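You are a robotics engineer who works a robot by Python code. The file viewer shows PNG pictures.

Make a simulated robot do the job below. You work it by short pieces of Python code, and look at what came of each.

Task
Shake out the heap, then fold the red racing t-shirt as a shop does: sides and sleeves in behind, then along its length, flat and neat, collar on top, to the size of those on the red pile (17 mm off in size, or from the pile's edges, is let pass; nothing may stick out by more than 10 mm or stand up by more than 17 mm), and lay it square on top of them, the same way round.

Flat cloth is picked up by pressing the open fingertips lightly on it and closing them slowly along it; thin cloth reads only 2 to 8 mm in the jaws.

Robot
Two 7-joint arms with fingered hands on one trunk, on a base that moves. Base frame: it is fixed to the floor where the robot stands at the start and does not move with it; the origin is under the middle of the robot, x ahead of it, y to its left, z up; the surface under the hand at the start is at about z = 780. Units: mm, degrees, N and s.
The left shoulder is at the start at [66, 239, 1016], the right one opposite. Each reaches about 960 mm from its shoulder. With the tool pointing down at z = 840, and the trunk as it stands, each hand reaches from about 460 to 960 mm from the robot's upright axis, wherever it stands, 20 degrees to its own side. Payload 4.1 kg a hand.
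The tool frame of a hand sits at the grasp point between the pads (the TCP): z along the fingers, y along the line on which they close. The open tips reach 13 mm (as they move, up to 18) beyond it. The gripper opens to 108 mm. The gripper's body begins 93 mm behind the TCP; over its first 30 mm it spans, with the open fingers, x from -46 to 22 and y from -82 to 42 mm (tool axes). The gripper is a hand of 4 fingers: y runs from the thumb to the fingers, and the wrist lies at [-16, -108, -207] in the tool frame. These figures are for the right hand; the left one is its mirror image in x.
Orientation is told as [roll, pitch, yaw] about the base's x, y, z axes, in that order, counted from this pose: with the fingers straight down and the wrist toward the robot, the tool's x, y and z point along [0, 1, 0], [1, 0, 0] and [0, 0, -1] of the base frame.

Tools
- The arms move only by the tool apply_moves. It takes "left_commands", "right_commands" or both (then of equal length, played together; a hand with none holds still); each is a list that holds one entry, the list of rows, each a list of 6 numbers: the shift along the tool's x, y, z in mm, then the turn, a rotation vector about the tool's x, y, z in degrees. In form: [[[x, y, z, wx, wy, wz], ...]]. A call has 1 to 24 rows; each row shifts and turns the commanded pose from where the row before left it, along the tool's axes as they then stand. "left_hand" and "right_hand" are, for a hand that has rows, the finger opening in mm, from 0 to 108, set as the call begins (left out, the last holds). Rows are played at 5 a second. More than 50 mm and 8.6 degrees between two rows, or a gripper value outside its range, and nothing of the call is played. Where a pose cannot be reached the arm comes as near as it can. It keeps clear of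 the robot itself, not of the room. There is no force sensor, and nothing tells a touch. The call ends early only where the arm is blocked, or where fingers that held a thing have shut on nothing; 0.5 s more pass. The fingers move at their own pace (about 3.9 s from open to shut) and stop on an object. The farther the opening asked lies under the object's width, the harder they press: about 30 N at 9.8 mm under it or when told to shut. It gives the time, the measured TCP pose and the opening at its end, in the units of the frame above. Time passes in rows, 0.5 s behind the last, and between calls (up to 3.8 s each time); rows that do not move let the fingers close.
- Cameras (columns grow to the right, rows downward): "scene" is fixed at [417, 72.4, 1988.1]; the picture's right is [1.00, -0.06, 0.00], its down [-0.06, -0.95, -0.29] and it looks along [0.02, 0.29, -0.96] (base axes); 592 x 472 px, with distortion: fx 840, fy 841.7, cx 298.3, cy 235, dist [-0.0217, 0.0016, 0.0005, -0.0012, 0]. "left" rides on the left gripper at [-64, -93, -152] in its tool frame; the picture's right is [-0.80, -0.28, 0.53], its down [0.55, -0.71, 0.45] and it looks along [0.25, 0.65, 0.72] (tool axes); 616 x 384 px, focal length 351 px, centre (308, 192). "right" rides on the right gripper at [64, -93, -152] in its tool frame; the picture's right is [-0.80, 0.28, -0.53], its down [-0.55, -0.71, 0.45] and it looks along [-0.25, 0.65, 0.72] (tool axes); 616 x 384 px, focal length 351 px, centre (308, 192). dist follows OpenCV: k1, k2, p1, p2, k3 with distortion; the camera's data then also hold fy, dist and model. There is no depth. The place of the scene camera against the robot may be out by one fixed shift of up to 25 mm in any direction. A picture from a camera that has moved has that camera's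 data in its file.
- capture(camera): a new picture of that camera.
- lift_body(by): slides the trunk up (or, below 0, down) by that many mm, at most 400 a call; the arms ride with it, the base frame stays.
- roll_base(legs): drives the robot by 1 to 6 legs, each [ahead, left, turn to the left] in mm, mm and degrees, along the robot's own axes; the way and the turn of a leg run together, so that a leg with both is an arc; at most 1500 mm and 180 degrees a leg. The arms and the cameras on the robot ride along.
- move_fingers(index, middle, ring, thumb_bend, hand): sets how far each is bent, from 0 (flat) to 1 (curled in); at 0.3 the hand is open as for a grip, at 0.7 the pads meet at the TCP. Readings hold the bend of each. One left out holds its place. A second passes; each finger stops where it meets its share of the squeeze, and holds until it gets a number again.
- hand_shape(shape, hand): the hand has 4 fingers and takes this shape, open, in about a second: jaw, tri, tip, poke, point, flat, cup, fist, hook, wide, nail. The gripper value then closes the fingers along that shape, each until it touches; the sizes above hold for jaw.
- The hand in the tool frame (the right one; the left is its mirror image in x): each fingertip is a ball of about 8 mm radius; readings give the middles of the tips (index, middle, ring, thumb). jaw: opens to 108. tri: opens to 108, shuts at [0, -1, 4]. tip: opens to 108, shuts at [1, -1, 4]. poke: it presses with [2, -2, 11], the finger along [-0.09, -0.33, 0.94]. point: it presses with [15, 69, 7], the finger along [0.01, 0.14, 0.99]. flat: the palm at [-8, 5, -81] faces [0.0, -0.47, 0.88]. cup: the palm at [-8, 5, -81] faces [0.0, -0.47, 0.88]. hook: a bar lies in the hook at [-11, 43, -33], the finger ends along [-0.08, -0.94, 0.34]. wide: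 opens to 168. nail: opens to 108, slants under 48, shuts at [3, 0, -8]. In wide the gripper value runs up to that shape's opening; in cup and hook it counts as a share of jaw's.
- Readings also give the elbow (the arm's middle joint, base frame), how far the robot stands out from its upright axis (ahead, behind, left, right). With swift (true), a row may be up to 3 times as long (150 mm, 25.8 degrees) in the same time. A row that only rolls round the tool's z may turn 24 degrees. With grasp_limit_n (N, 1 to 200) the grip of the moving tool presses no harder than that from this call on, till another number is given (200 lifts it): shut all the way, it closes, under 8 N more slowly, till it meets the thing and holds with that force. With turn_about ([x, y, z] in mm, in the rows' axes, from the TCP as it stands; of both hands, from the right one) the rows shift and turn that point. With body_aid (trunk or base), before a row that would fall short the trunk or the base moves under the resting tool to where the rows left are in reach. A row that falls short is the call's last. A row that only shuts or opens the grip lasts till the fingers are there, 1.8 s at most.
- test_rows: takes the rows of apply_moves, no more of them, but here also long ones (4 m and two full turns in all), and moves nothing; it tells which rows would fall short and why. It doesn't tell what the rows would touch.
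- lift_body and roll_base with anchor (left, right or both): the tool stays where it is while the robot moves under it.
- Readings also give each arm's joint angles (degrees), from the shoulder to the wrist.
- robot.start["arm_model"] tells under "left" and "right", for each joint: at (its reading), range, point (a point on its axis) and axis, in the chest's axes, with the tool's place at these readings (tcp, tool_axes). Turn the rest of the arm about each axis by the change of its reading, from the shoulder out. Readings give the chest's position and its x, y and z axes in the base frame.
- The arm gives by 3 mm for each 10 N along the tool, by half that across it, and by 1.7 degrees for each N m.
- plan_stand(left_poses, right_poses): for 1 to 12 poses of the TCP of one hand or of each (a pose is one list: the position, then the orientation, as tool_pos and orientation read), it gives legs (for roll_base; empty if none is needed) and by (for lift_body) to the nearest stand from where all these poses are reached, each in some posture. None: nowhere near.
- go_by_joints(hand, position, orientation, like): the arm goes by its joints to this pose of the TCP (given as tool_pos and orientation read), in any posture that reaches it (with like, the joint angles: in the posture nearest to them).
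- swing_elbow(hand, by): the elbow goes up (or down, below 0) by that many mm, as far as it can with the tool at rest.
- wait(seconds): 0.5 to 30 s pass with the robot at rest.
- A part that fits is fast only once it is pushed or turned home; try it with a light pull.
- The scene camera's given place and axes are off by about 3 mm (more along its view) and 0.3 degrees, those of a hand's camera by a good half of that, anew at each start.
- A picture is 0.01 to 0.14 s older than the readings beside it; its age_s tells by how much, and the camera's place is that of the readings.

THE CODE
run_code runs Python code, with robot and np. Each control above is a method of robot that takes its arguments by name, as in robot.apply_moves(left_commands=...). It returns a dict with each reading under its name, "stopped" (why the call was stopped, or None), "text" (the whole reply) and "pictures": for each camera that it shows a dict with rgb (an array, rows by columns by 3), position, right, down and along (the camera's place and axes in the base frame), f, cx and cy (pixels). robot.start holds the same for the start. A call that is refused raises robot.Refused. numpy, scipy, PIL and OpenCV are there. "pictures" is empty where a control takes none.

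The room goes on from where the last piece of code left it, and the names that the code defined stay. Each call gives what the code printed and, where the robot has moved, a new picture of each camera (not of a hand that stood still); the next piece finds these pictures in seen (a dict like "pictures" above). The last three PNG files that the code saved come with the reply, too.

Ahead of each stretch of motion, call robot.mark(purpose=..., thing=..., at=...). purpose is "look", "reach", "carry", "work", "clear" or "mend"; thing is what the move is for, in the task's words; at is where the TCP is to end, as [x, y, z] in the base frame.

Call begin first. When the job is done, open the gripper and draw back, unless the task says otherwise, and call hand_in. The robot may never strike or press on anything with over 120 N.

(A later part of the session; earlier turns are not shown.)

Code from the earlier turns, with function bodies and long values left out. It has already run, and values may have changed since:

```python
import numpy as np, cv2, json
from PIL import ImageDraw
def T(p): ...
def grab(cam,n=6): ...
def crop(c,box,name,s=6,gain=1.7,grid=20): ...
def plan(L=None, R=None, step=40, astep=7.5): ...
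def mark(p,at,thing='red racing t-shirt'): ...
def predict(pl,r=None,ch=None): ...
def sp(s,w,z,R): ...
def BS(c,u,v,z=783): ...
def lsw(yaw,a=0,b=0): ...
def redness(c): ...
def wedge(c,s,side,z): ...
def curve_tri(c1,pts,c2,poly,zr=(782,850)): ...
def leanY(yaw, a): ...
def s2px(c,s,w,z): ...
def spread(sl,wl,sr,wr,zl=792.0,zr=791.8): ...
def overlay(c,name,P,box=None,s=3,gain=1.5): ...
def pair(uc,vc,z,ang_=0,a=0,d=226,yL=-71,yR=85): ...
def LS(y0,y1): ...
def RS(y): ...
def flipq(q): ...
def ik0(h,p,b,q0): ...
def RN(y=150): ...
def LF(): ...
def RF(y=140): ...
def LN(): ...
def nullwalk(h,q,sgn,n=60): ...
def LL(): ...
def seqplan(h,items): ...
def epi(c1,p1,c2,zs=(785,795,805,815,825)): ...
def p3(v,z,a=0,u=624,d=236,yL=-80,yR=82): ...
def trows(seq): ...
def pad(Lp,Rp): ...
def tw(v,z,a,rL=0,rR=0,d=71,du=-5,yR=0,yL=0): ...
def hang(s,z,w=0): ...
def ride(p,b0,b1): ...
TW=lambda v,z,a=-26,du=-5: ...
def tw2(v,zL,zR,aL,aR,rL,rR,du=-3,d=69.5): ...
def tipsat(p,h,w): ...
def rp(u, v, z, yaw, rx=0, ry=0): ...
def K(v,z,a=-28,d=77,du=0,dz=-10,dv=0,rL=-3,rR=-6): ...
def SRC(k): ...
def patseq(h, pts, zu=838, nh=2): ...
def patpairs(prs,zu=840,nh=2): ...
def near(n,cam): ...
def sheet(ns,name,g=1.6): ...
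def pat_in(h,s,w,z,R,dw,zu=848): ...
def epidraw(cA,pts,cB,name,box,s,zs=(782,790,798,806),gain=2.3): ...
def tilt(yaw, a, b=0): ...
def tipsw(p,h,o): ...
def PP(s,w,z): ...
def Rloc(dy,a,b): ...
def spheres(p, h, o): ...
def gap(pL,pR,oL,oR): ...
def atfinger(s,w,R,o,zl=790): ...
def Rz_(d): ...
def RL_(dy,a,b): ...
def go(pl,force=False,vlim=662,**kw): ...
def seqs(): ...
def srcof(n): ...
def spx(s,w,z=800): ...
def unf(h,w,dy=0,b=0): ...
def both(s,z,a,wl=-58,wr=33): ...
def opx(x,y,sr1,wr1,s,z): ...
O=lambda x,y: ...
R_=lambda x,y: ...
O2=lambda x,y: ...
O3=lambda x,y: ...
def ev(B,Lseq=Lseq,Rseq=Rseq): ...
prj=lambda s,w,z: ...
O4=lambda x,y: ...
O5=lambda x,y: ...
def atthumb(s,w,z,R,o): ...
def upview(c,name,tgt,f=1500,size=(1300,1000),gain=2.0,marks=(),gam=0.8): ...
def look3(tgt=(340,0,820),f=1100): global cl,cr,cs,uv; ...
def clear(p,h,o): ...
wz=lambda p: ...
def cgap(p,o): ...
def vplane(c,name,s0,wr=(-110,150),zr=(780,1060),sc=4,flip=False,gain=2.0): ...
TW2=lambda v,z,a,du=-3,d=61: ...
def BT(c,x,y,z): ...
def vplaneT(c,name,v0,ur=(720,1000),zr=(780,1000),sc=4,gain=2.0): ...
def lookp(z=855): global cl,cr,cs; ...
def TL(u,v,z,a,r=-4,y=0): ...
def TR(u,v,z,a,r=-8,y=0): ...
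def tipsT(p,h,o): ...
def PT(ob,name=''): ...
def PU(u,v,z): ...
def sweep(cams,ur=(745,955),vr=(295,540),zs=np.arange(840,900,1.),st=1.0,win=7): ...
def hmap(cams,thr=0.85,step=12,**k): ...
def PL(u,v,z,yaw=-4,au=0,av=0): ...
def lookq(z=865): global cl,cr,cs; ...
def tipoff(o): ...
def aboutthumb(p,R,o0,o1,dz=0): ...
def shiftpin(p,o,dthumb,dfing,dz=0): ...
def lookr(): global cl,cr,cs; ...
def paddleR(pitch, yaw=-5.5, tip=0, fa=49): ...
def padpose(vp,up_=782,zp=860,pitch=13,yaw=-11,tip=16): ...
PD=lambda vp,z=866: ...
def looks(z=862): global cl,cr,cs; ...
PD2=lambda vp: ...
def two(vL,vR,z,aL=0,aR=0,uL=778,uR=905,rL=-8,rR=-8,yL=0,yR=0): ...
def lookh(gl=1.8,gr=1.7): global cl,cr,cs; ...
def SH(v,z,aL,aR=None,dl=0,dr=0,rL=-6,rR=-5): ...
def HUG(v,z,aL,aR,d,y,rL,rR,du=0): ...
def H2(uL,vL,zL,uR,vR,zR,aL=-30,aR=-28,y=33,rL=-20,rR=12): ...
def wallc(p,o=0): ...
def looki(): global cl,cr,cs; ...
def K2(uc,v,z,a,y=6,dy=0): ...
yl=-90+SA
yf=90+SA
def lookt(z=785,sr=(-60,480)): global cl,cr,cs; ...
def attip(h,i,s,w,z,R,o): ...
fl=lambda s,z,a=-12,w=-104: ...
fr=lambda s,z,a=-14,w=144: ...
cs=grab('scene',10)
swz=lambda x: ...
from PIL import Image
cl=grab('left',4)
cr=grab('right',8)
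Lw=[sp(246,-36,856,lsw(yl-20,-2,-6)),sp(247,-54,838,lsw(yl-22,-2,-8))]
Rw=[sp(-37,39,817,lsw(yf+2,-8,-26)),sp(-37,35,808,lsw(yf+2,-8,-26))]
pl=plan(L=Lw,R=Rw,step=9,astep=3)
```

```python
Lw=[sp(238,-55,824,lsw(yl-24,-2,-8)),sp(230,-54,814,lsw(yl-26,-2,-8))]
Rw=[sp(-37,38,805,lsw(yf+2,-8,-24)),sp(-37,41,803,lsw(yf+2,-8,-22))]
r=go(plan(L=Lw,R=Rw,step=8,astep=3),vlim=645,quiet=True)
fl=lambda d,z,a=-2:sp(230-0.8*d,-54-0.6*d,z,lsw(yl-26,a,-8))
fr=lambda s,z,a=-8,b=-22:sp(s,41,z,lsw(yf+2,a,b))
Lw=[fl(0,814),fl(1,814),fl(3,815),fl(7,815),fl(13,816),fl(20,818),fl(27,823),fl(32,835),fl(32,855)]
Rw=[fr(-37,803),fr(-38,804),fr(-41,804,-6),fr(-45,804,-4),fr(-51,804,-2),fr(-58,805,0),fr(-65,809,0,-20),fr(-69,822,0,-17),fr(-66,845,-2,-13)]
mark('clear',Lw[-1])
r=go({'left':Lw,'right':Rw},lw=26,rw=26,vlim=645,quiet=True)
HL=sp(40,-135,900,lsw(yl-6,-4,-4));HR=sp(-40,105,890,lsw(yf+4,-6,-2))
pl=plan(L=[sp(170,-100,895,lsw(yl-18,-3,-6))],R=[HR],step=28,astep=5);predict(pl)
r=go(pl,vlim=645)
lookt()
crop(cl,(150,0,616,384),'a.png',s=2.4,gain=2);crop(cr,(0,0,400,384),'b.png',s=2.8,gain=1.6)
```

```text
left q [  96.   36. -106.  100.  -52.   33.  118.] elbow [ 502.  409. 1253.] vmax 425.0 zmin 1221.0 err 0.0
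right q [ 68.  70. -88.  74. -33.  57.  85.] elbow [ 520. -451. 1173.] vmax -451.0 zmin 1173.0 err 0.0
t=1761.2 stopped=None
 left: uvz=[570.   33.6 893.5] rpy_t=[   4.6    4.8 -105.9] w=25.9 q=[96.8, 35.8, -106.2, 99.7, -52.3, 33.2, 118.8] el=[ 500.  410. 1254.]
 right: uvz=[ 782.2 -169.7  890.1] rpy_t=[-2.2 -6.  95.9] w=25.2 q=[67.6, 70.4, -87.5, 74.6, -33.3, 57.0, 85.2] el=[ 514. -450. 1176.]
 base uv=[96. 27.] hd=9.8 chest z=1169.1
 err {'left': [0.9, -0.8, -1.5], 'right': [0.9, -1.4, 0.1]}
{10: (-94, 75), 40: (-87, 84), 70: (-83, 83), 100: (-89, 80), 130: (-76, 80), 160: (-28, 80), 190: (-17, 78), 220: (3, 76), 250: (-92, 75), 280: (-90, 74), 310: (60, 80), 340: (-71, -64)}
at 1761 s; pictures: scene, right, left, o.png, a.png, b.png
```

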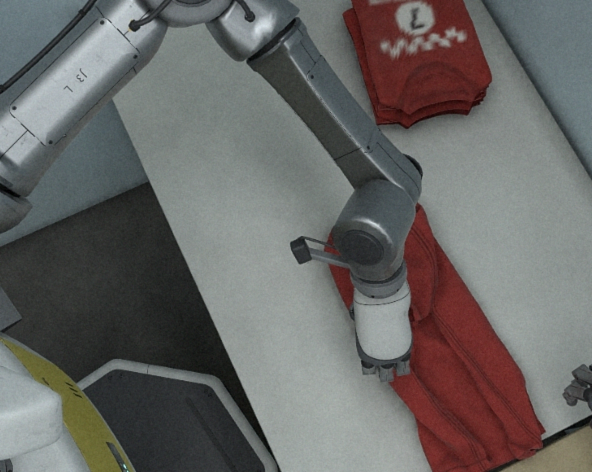

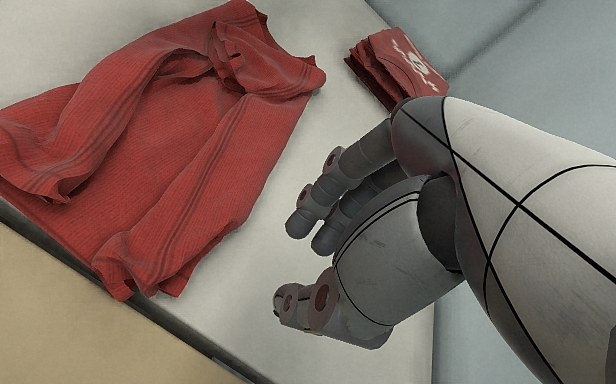

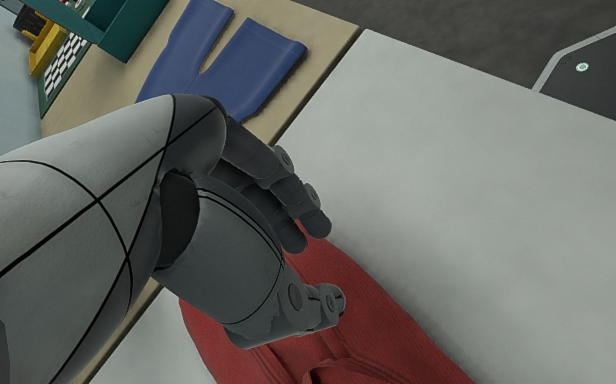

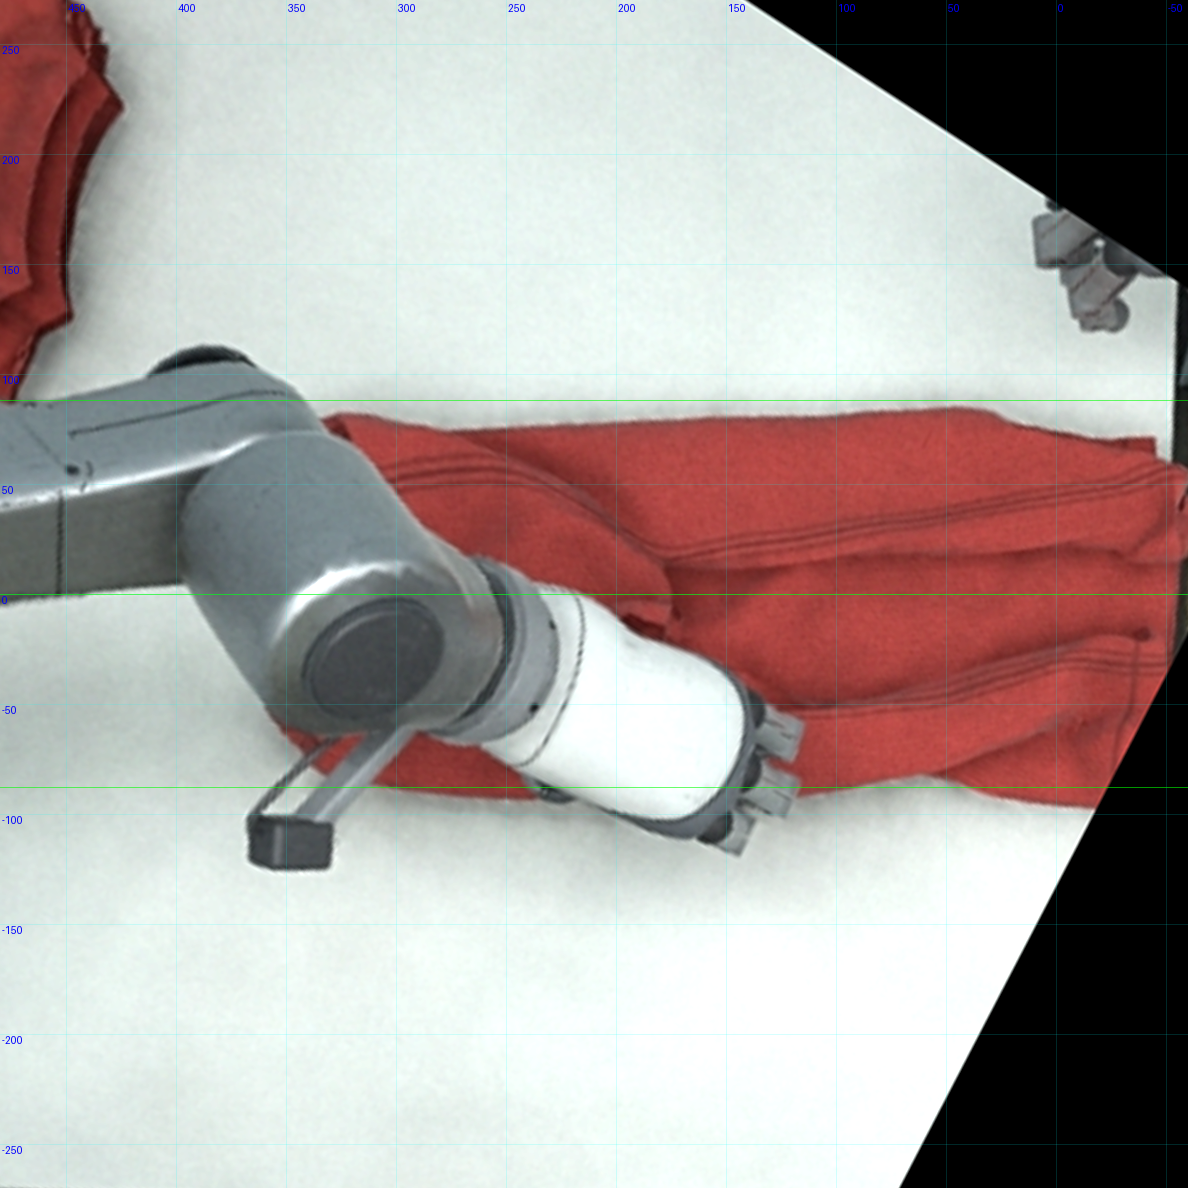

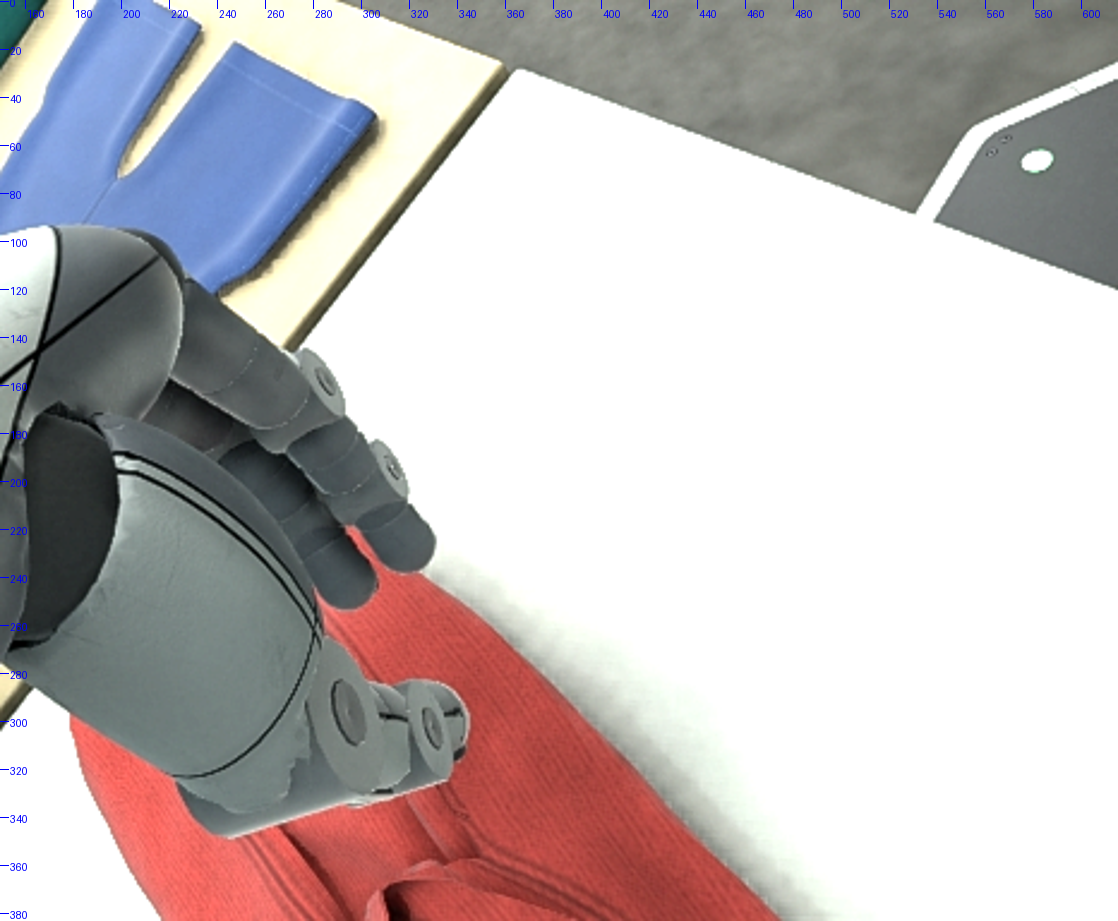

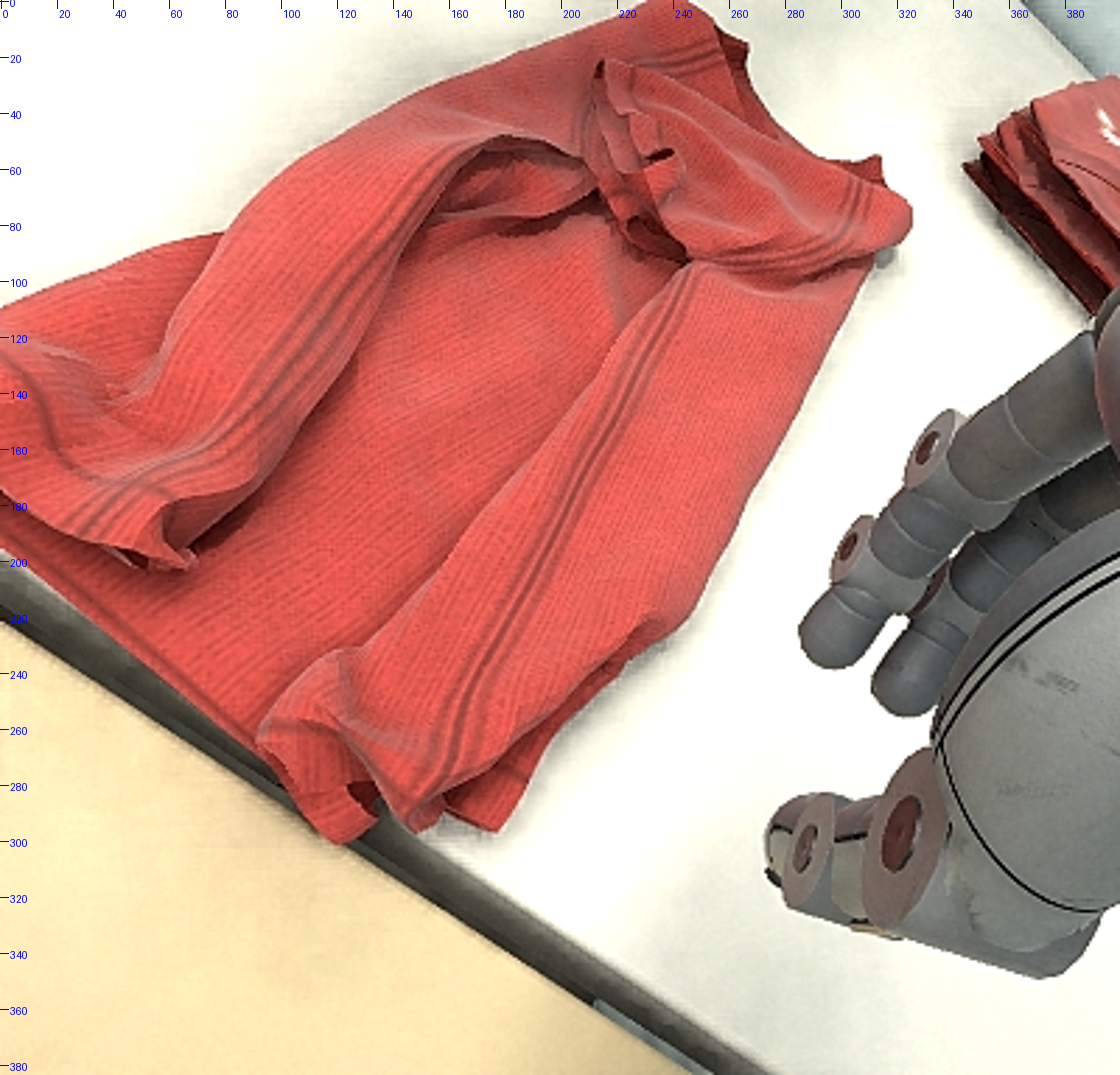

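```python
import os
L_=sorted(os.listdir('pics'))
import json
print(open('pics/1540_right.json').read()[:500])
rows=[]
for f in L_:
    if f.endswith('_right.json'):
        j=json.load(open('pics/'+f));rows.append((int(f.split('_')[0]),j))
rows.sort(key=lambda x:x[0]);print(rows[-1][0])
prev=None;seq=[]
for k,j in rows:
    p=j.get('position') or j.get('camera',{}).get('position')
    if p is None: continue
    t=T(np.array(p,float)).round(0)
    if prev is None or np.abs(t-prev).max()>3: seq.append((k,t.tolist()))
    prev=t
print(len(seq));print(seq[-75:])
```

```text
{"position": [575.1, 289.8, 1000.0], "right": [0.5727, 0.6197, 0.5366], "down": [0.8157, -0.3657, -0.4484], "along": [-0.0816, 0.6946, -0.7148], "f": 351.2, "cx": 308.0, "cy": 192.0, "age_s": 0.09}
5496
277
[(3413, [693.0, -195.0, 1015.0]), (3434, [651.0, -164.0, 997.0]), (3458, [658.0, -185.0, 976.0]), (3482, [657.0, -185.0, 972.0]), (3503, [650.0, -217.0, 957.0]), (3524, [748.0, -206.0, 1023.0]), (3601, [704.0, -180.0, 985.0]), (3619, [689.0, -150.0, 988.0]), (3636, [705.0, -192.0, 946.0]), (3660, [690.0, -159.0, 986.0]), (3681, [572.0, 104.0, 1018.0]), (3702, [554.0, 143.0, 1001.0]), (3723, [555.0, 119.0, 1002.0]), (3745, [642.0, 257.0, 1059.0]), (3767, [620.0, -11.0, 968.0]), (3809, [578.0, 351.0, 1049.0]), (3877, [535.0, 323.0, 1023.0]), (3898, [546.0, 277.0, 1024.0]), (3919, [535.0, 296.0, 1016.0]), (3940, [568.0, 280.0, 1071.0]), (3982, [582.0, 309.0, 1042.0]), (4024, [592.0, 305.0, 1059.0]), (4084, [592.0, 305.0, 1046.0]), (4148, [585.0, 302.0, 1038.0]), (4169, [602.0, 298.0, 1040.0]), (4271, [595.0, 65.0, 1103.0]), (4285, [728.0, 269.0, 1152.0]), (4301, [826.0, 339.0, 998.0]), (4316, [820.0, 232.0, 935.0]), (4335, [821.0, 216.0, 924.0]), (4352, [821.0, 194.0, 938.0]), (4370, [814.0, 129.0, 1084.0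]), (4409, [834.0, 71.0, 860.0]), (4477, [769.0, 103.0, 909.0]), (4517, [764.0, 111.0, 871.0]), (4538, [765.0, 119.0, 871.0]), (4559, [835.0, 71.0, 860.0]), (4585, [757.0, 104.0, 871.0]), (4601, [758.0, 116.0, 871.0]), (4708, [810.0, 181.0, 1038.0]), (4756, [829.0, 231.0, 995.0]), (4774, [830.0, 257.0, 999.0]), (4791, [829.0, 238.0, 1020.0]), (4830, [835.0, 327.0, 1087.0]), (4859, [816.0, 395.0, 1166.0]), (4886, [822.0, 392.0, 1131.0]), (4913, [779.0, 389.0, 1087.0]), (4940, [825.0, 308.0, 1033.0]), (4967, [825.0, 335.0, 1069.0]), (4994, [826.0, 305.0, 1046.0]), (5021, [813.0, 286.0, 1021.0]), (5054, [792.0, 254.0, 1380.0]), (5068, [717.0, -89.0, 1377.0]), (5081, [669.0, -262.0, 1326.0]), (5097, [659.0, 166.0, 961.0]), (5112, [786.0, -257.0, 1042.0]), (5150, [748.0, -199.0, 972.0]), (5163, [730.0, -259.0, 1013.0]), (5176, [766.0, -275.0, 925.0]), (5191, [772.0, -107.0, 1010.0]), (5200, [592.0, -252.0, 994.0]), (5218, [571.0, -241.0, 962.0]), (5251, [632.0, -242.0, 985.0]), (5264, [708.0, -242.0, 945.0]), (5281, [859.0, -249.0, 1001.0]), (5317, [513.0, -284.0, 980.0]), (5333, [582.0, -273.0, 972.0]), (5347, [525.0, -288.0, 984.0]), (5360, [582.0, -299.0, 960.0]), (5395, [721.0, -279.0, 1003.0]), (5422, [722.0, -283.0, 948.0]), (5435, [690.0, -284.0, 961.0]), (5456, [608.0, -285.0, 921.0]), (5477, [597.0, -286.0, 904.0]), (5494, [723.0, -285.0, 1029.0])]
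at 1761 s; pictures: none, as the robot has not moved
```

```python
def nearest(k,cam):
    c=[int(f.split('_')[0]) for f in L_ if f.endswith('_'+cam+'.png')];c=[x for x in c if x>=k];return min(c)
def sheet(ks,cam,name,gain=1.5,cols=2,box=None,s=1.0):
    ims=[]
    for k in ks:
        im=np.array(Image.open(f'pics/{nearest(k,cam):03d}_{cam}.png').convert('RGB')).astype(float)
        if box: im=im[box[1]:box[3],box[0]:box[2]]
        I=Image.fromarray(np.clip(im*gain,0,255).astype(np.uint8));I=I.resize((int(I.width*s),int(I.height*s)),Image.BICUBIC);ImageDraw.Draw(I).text((3,3),str(k),fill=(0,0,255));ims.append(I)
    w,h=ims[0].size;S=Image.new('RGB',(w*cols,h*(-(-len(ims)//cols))))
    for i,I in enumerate(ims): S.paste(I,(i%cols*w,i//cols*h))
    S.save(name)
sheet([4271,4285,4301,4316,4335,4370],'right','a.png',s=1.1)
sheet([4271,4285,4301,4316,4335,4370],'left','b.png',gain=1.8,s=1.1)
sheet([3809,4301,4335,4370],'scene','c.png',gain=2,box=(270,0,560,300),s=2.2)
```

```text
at 1761 s; pictures: a.png, b.png, c.png
```

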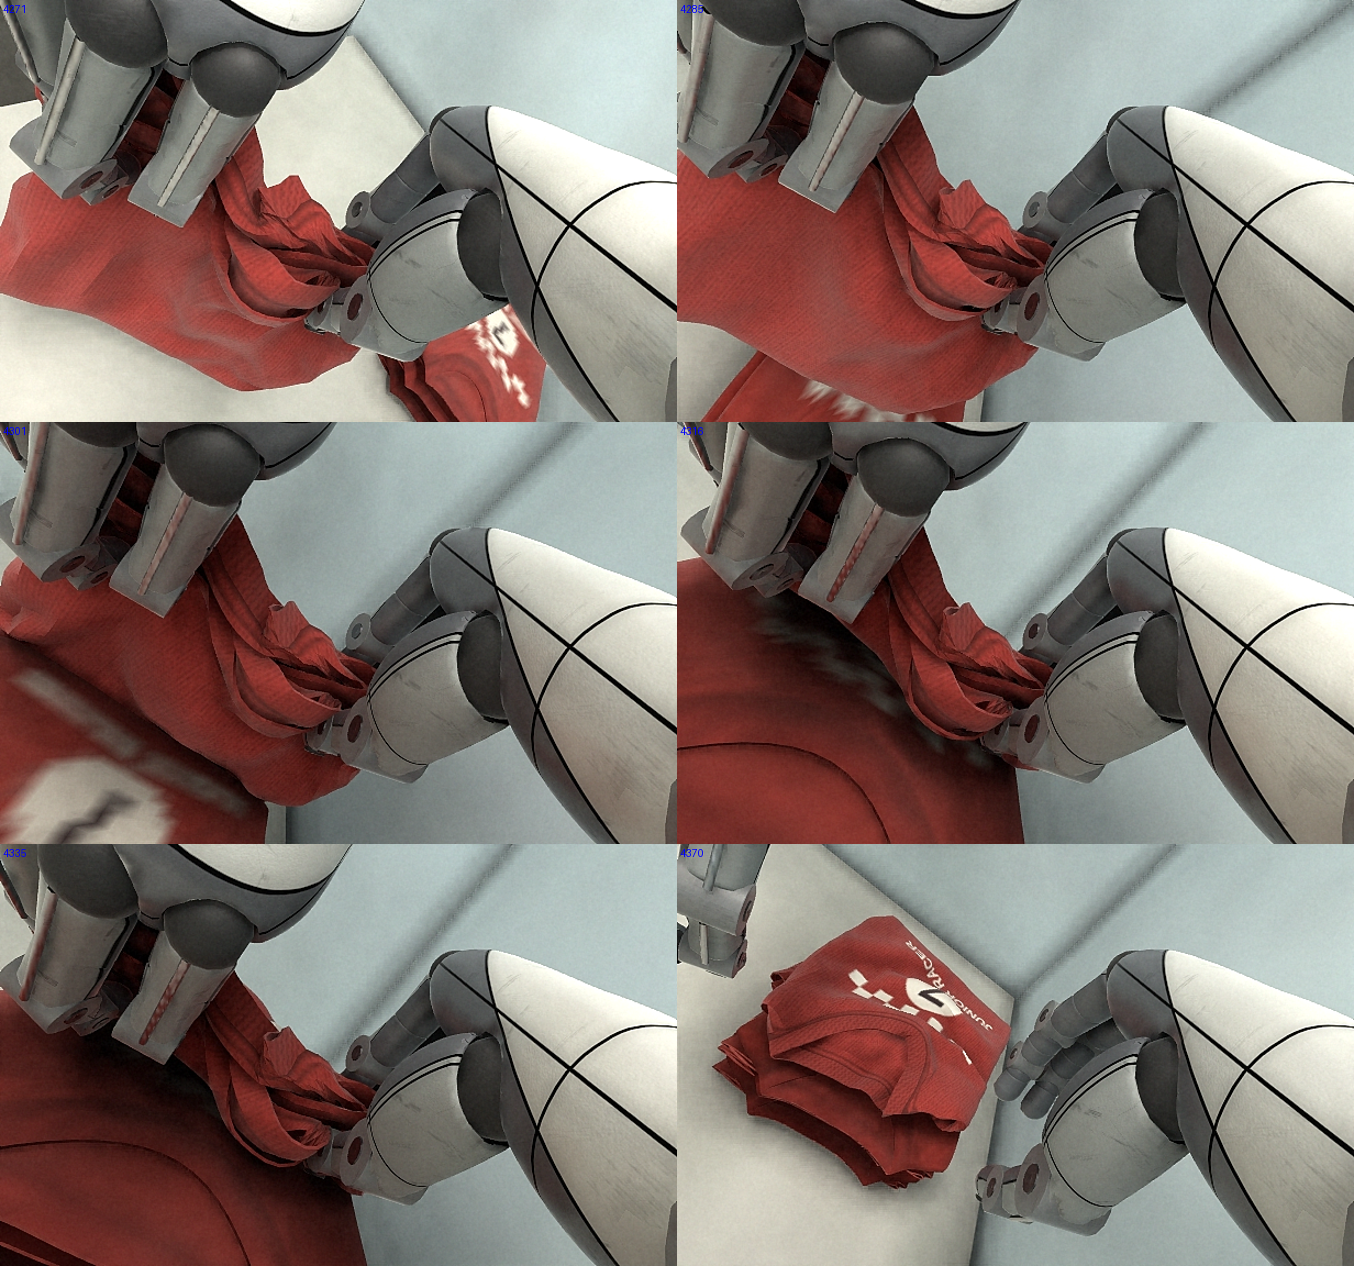

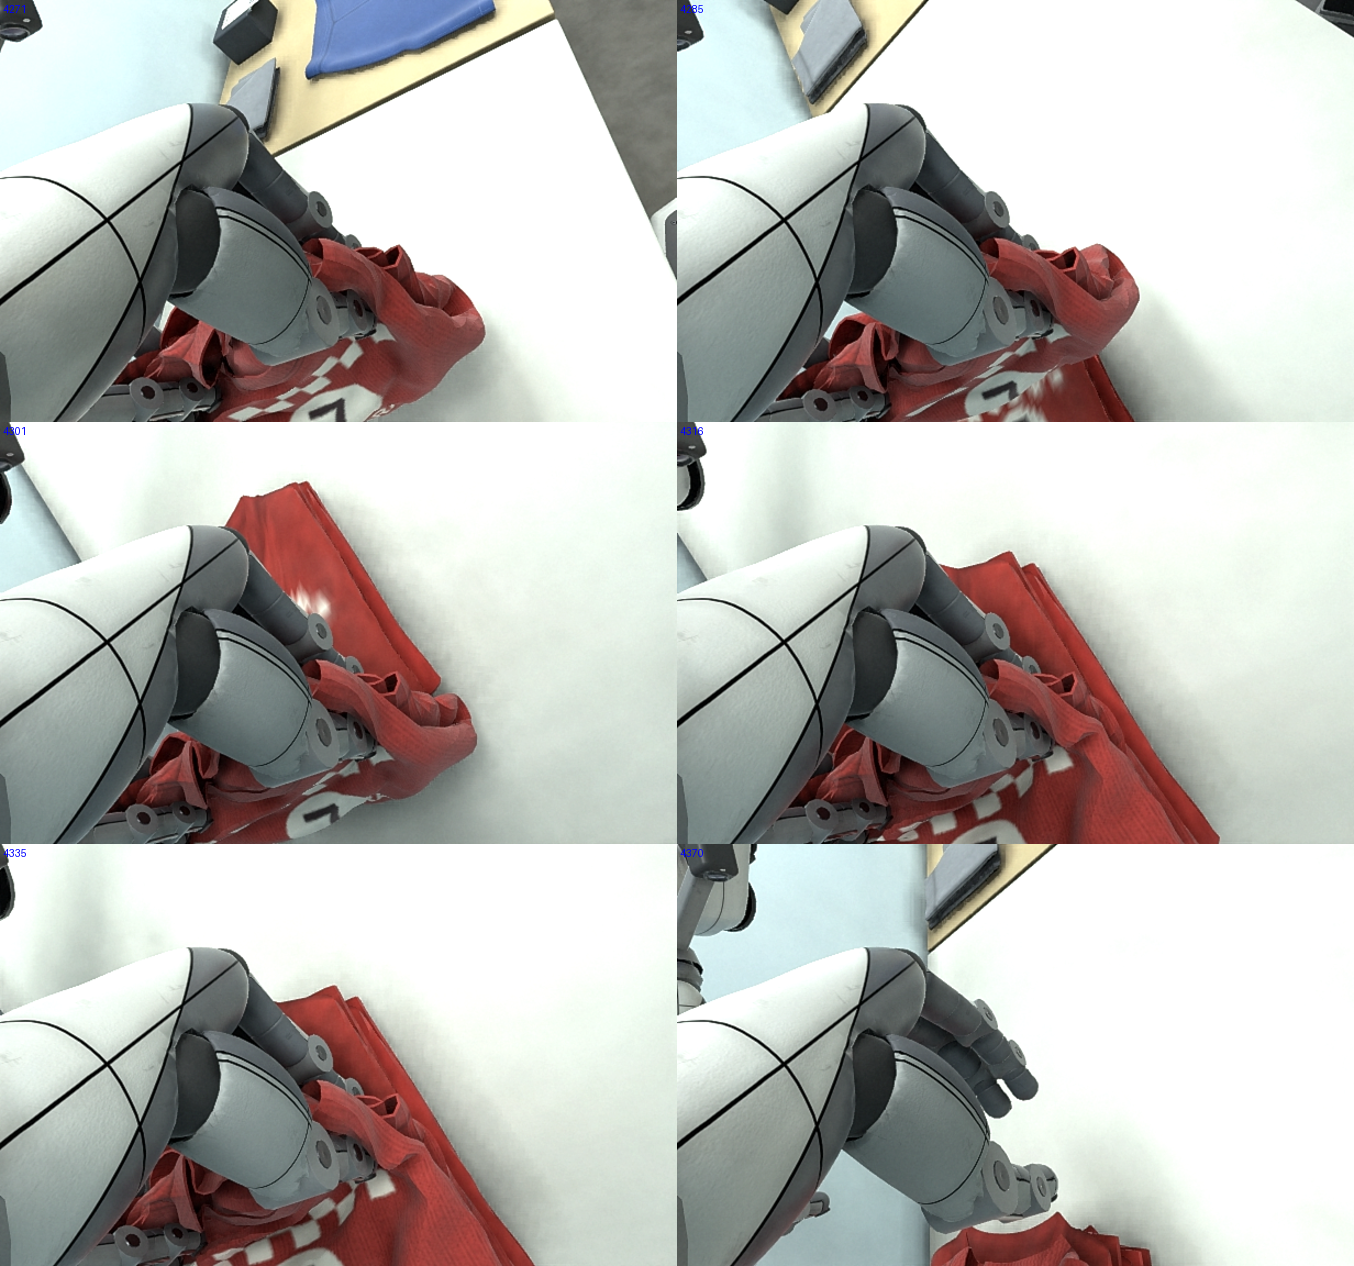

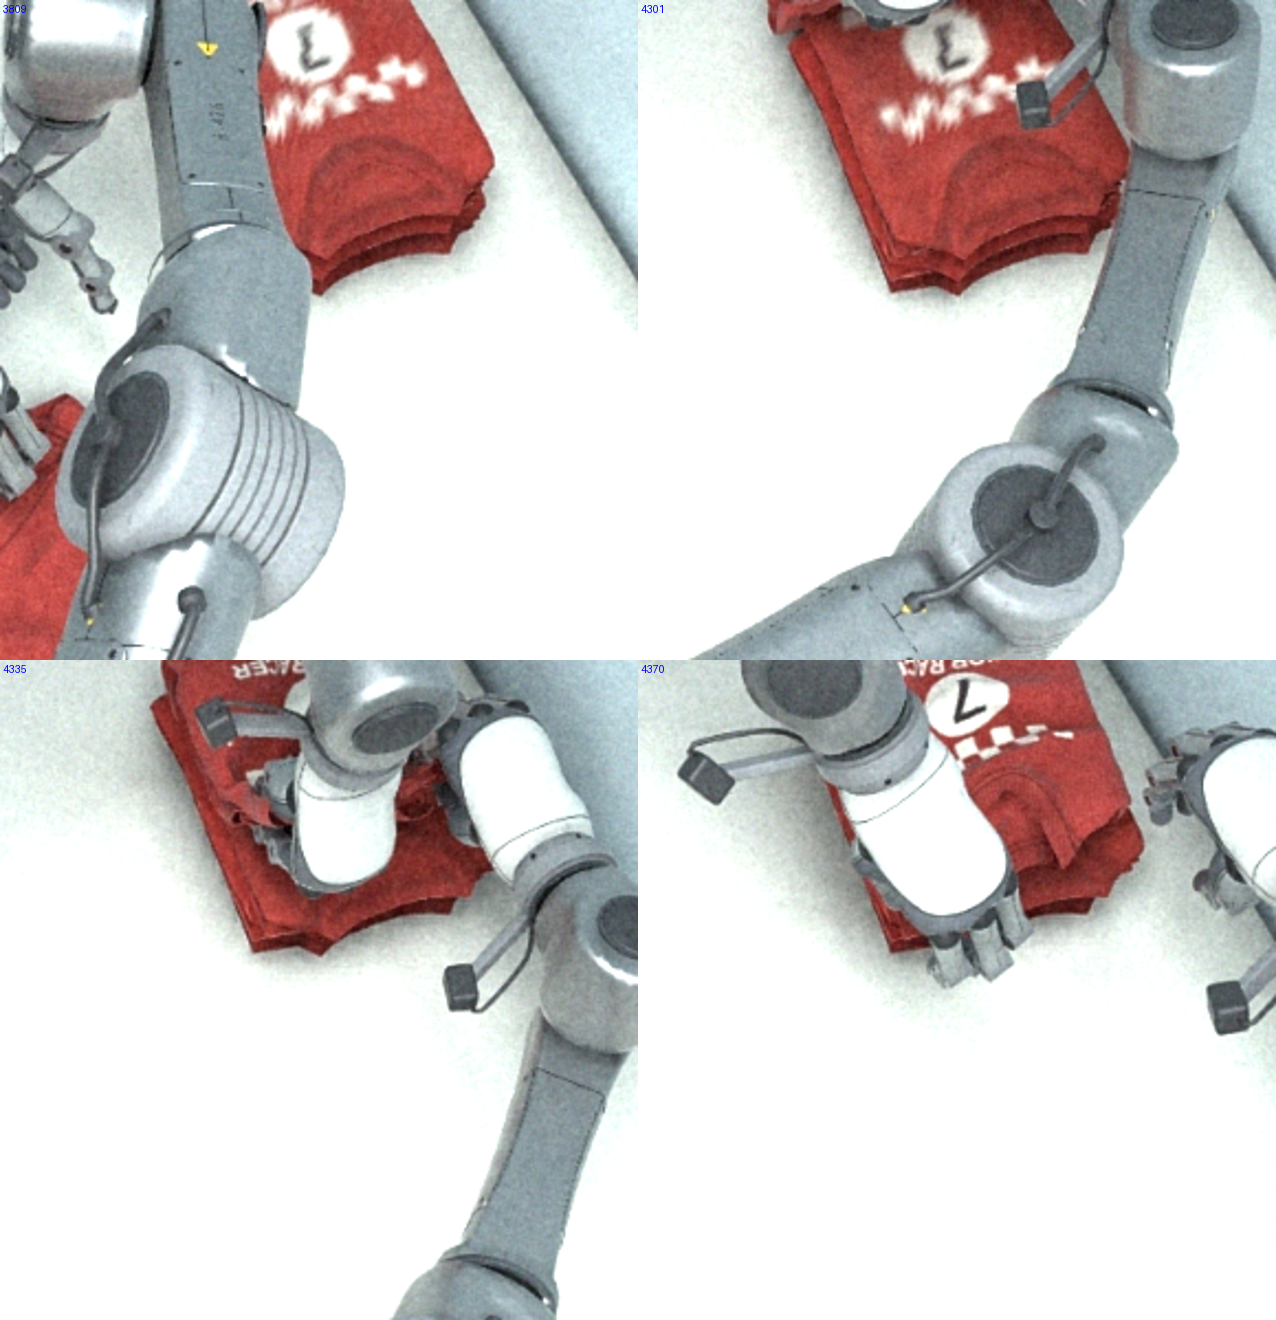

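```python
sheet([4409,4477,4517,4708],'right','a.png',gain=2.2,s=1.6,box=(0,0,440,384))
sheet([4409,4477,4708],'scene','c.png',gain=2,box=(300,0,540,170),s=2.8)
sheet([3809,3877,3898,3940,4024,4169],'right','b.png',gain=1.6,s=1.1)
```

```text
at 1761 s; pictures: a.png, c.png, b.png
```

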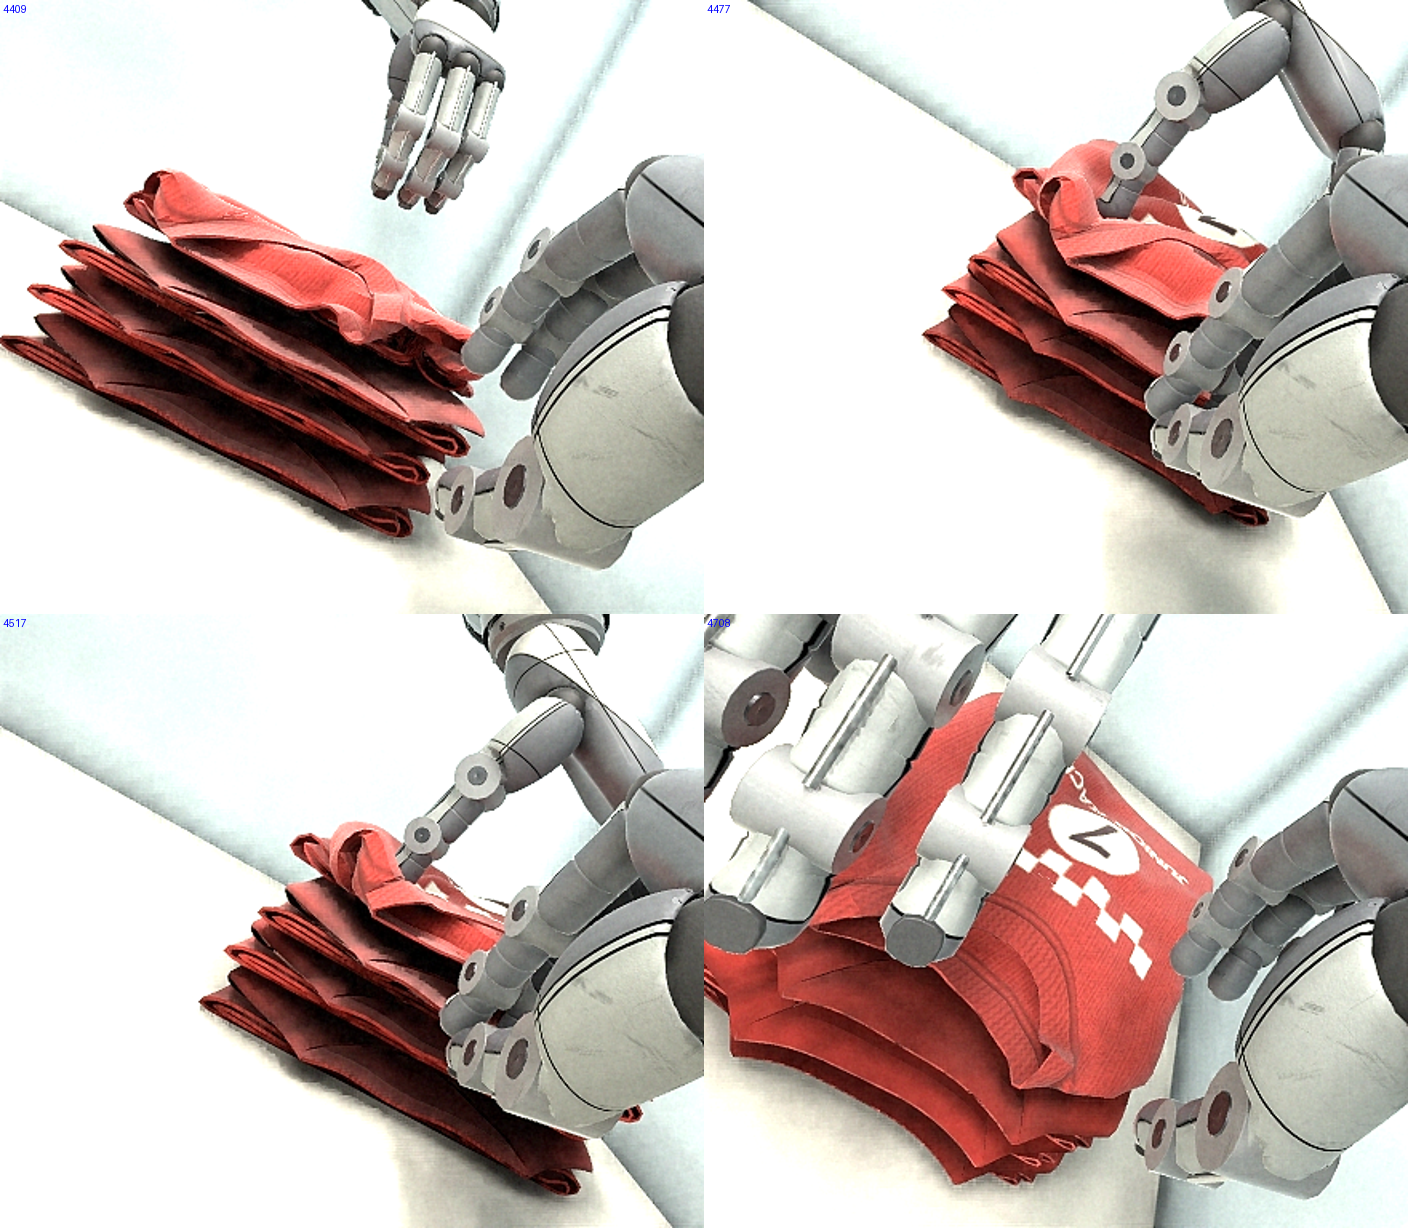

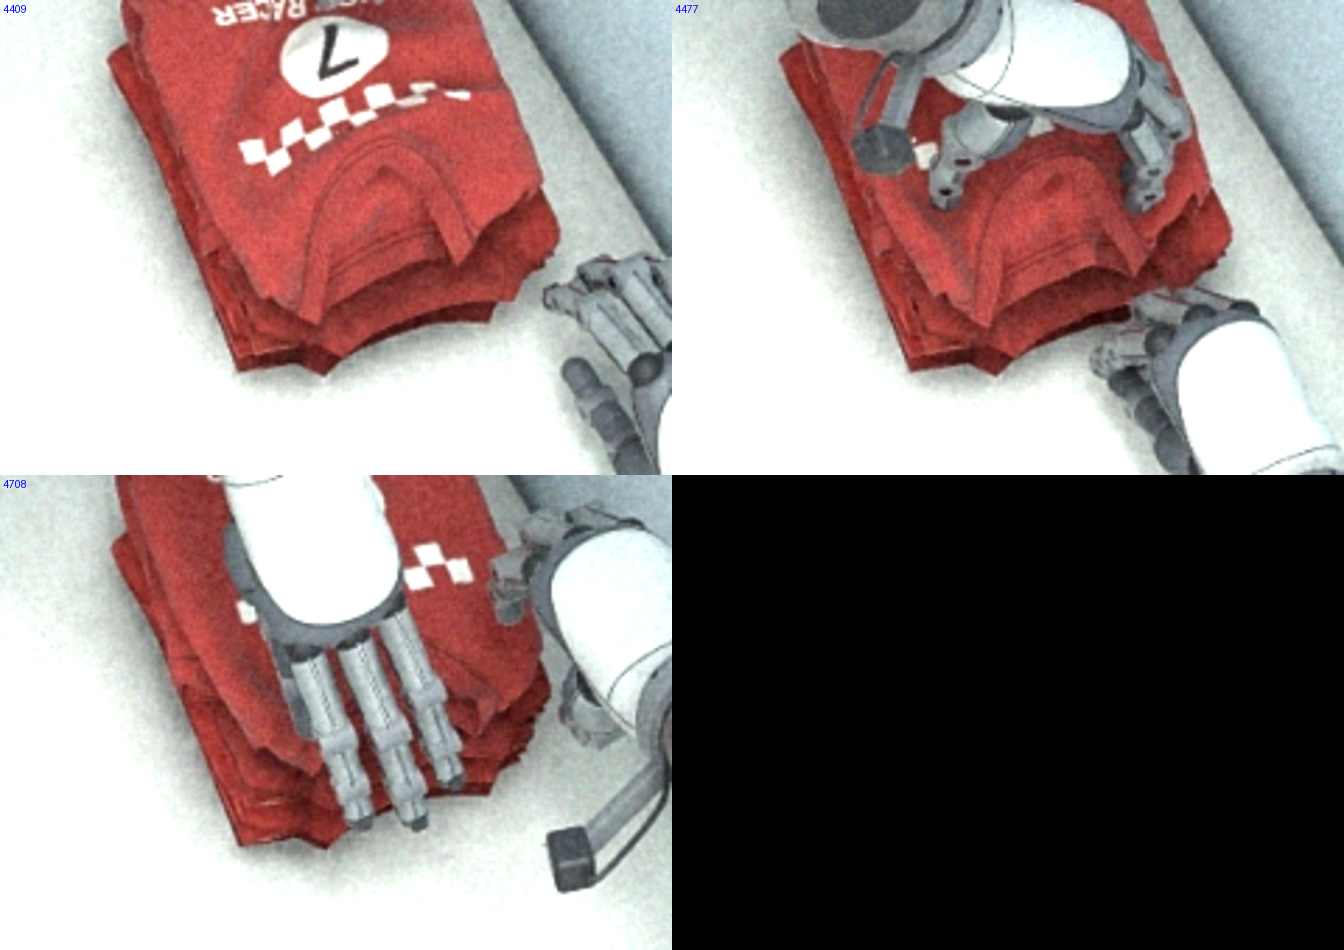

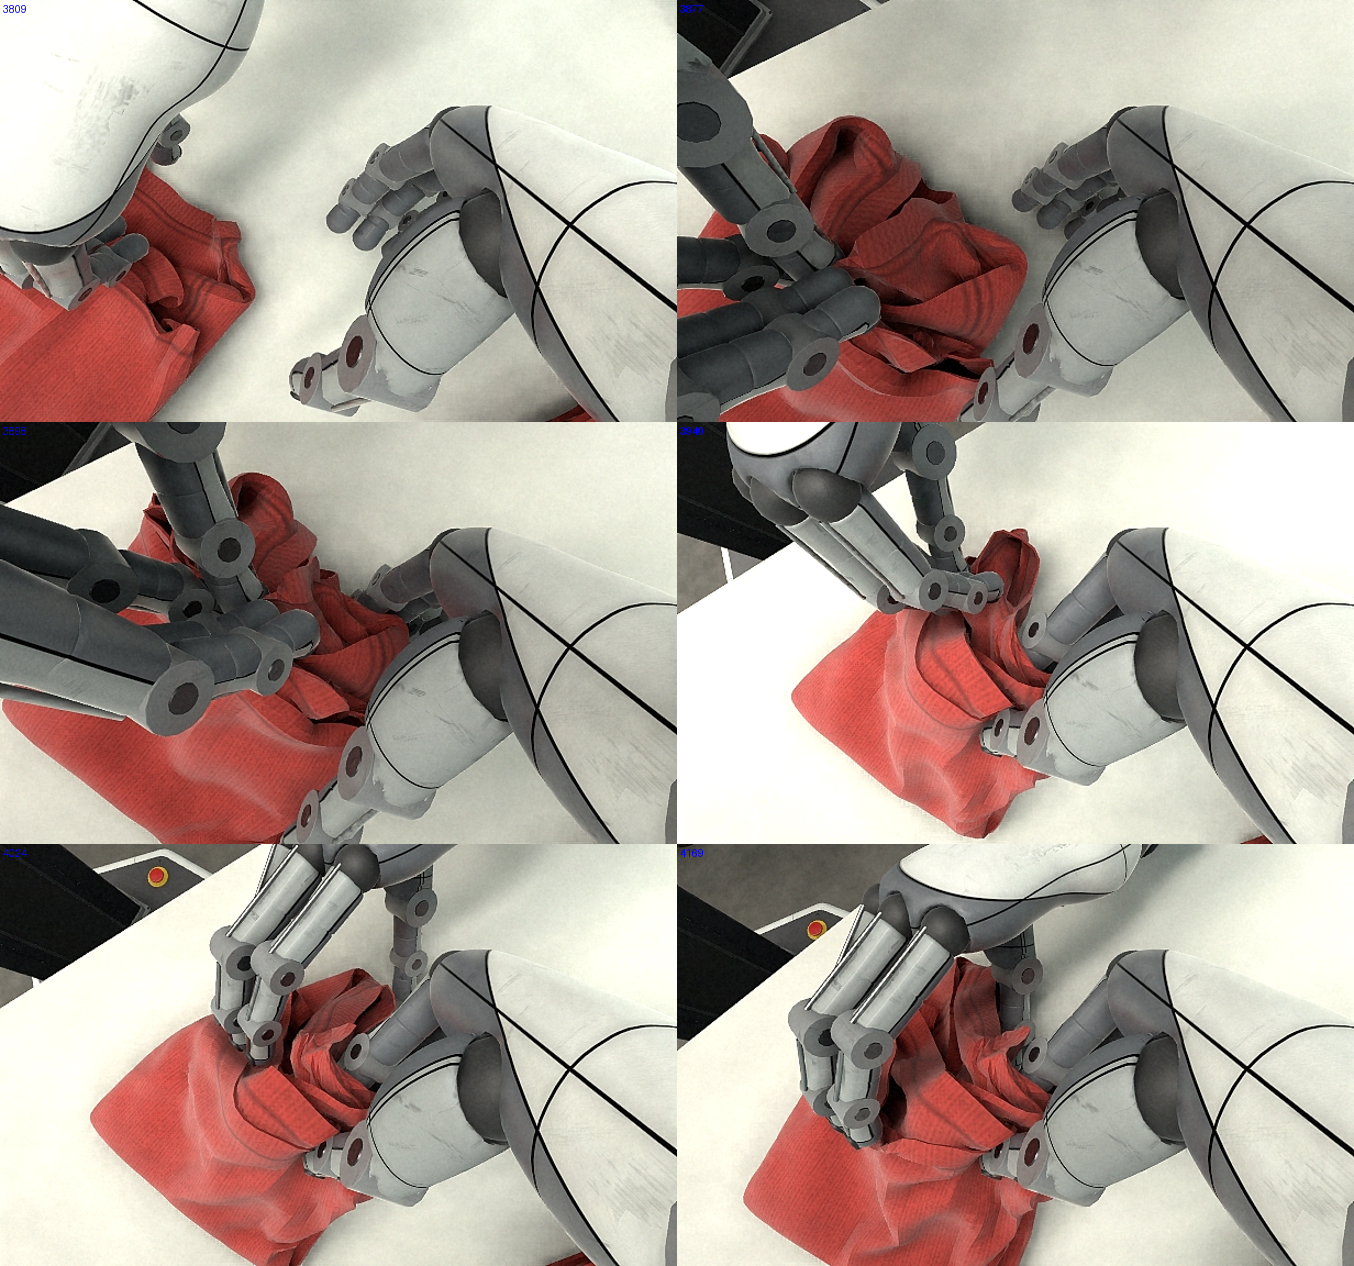

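```python
cr=grab('right',6);cs=grab('scene',8)
crop(cr,(70,180,260,320),'a.png',s=6,gain=1.7,grid=10);crop(cs,(400,340,570,472),'b.png',s=7,gain=2.2,grid=10);crop(cr,(120,0,340,130),'c.png',s=6,gain=1.7,grid=10)
```

```text
at 1761 s; pictures: a.png, b.png, c.png
```

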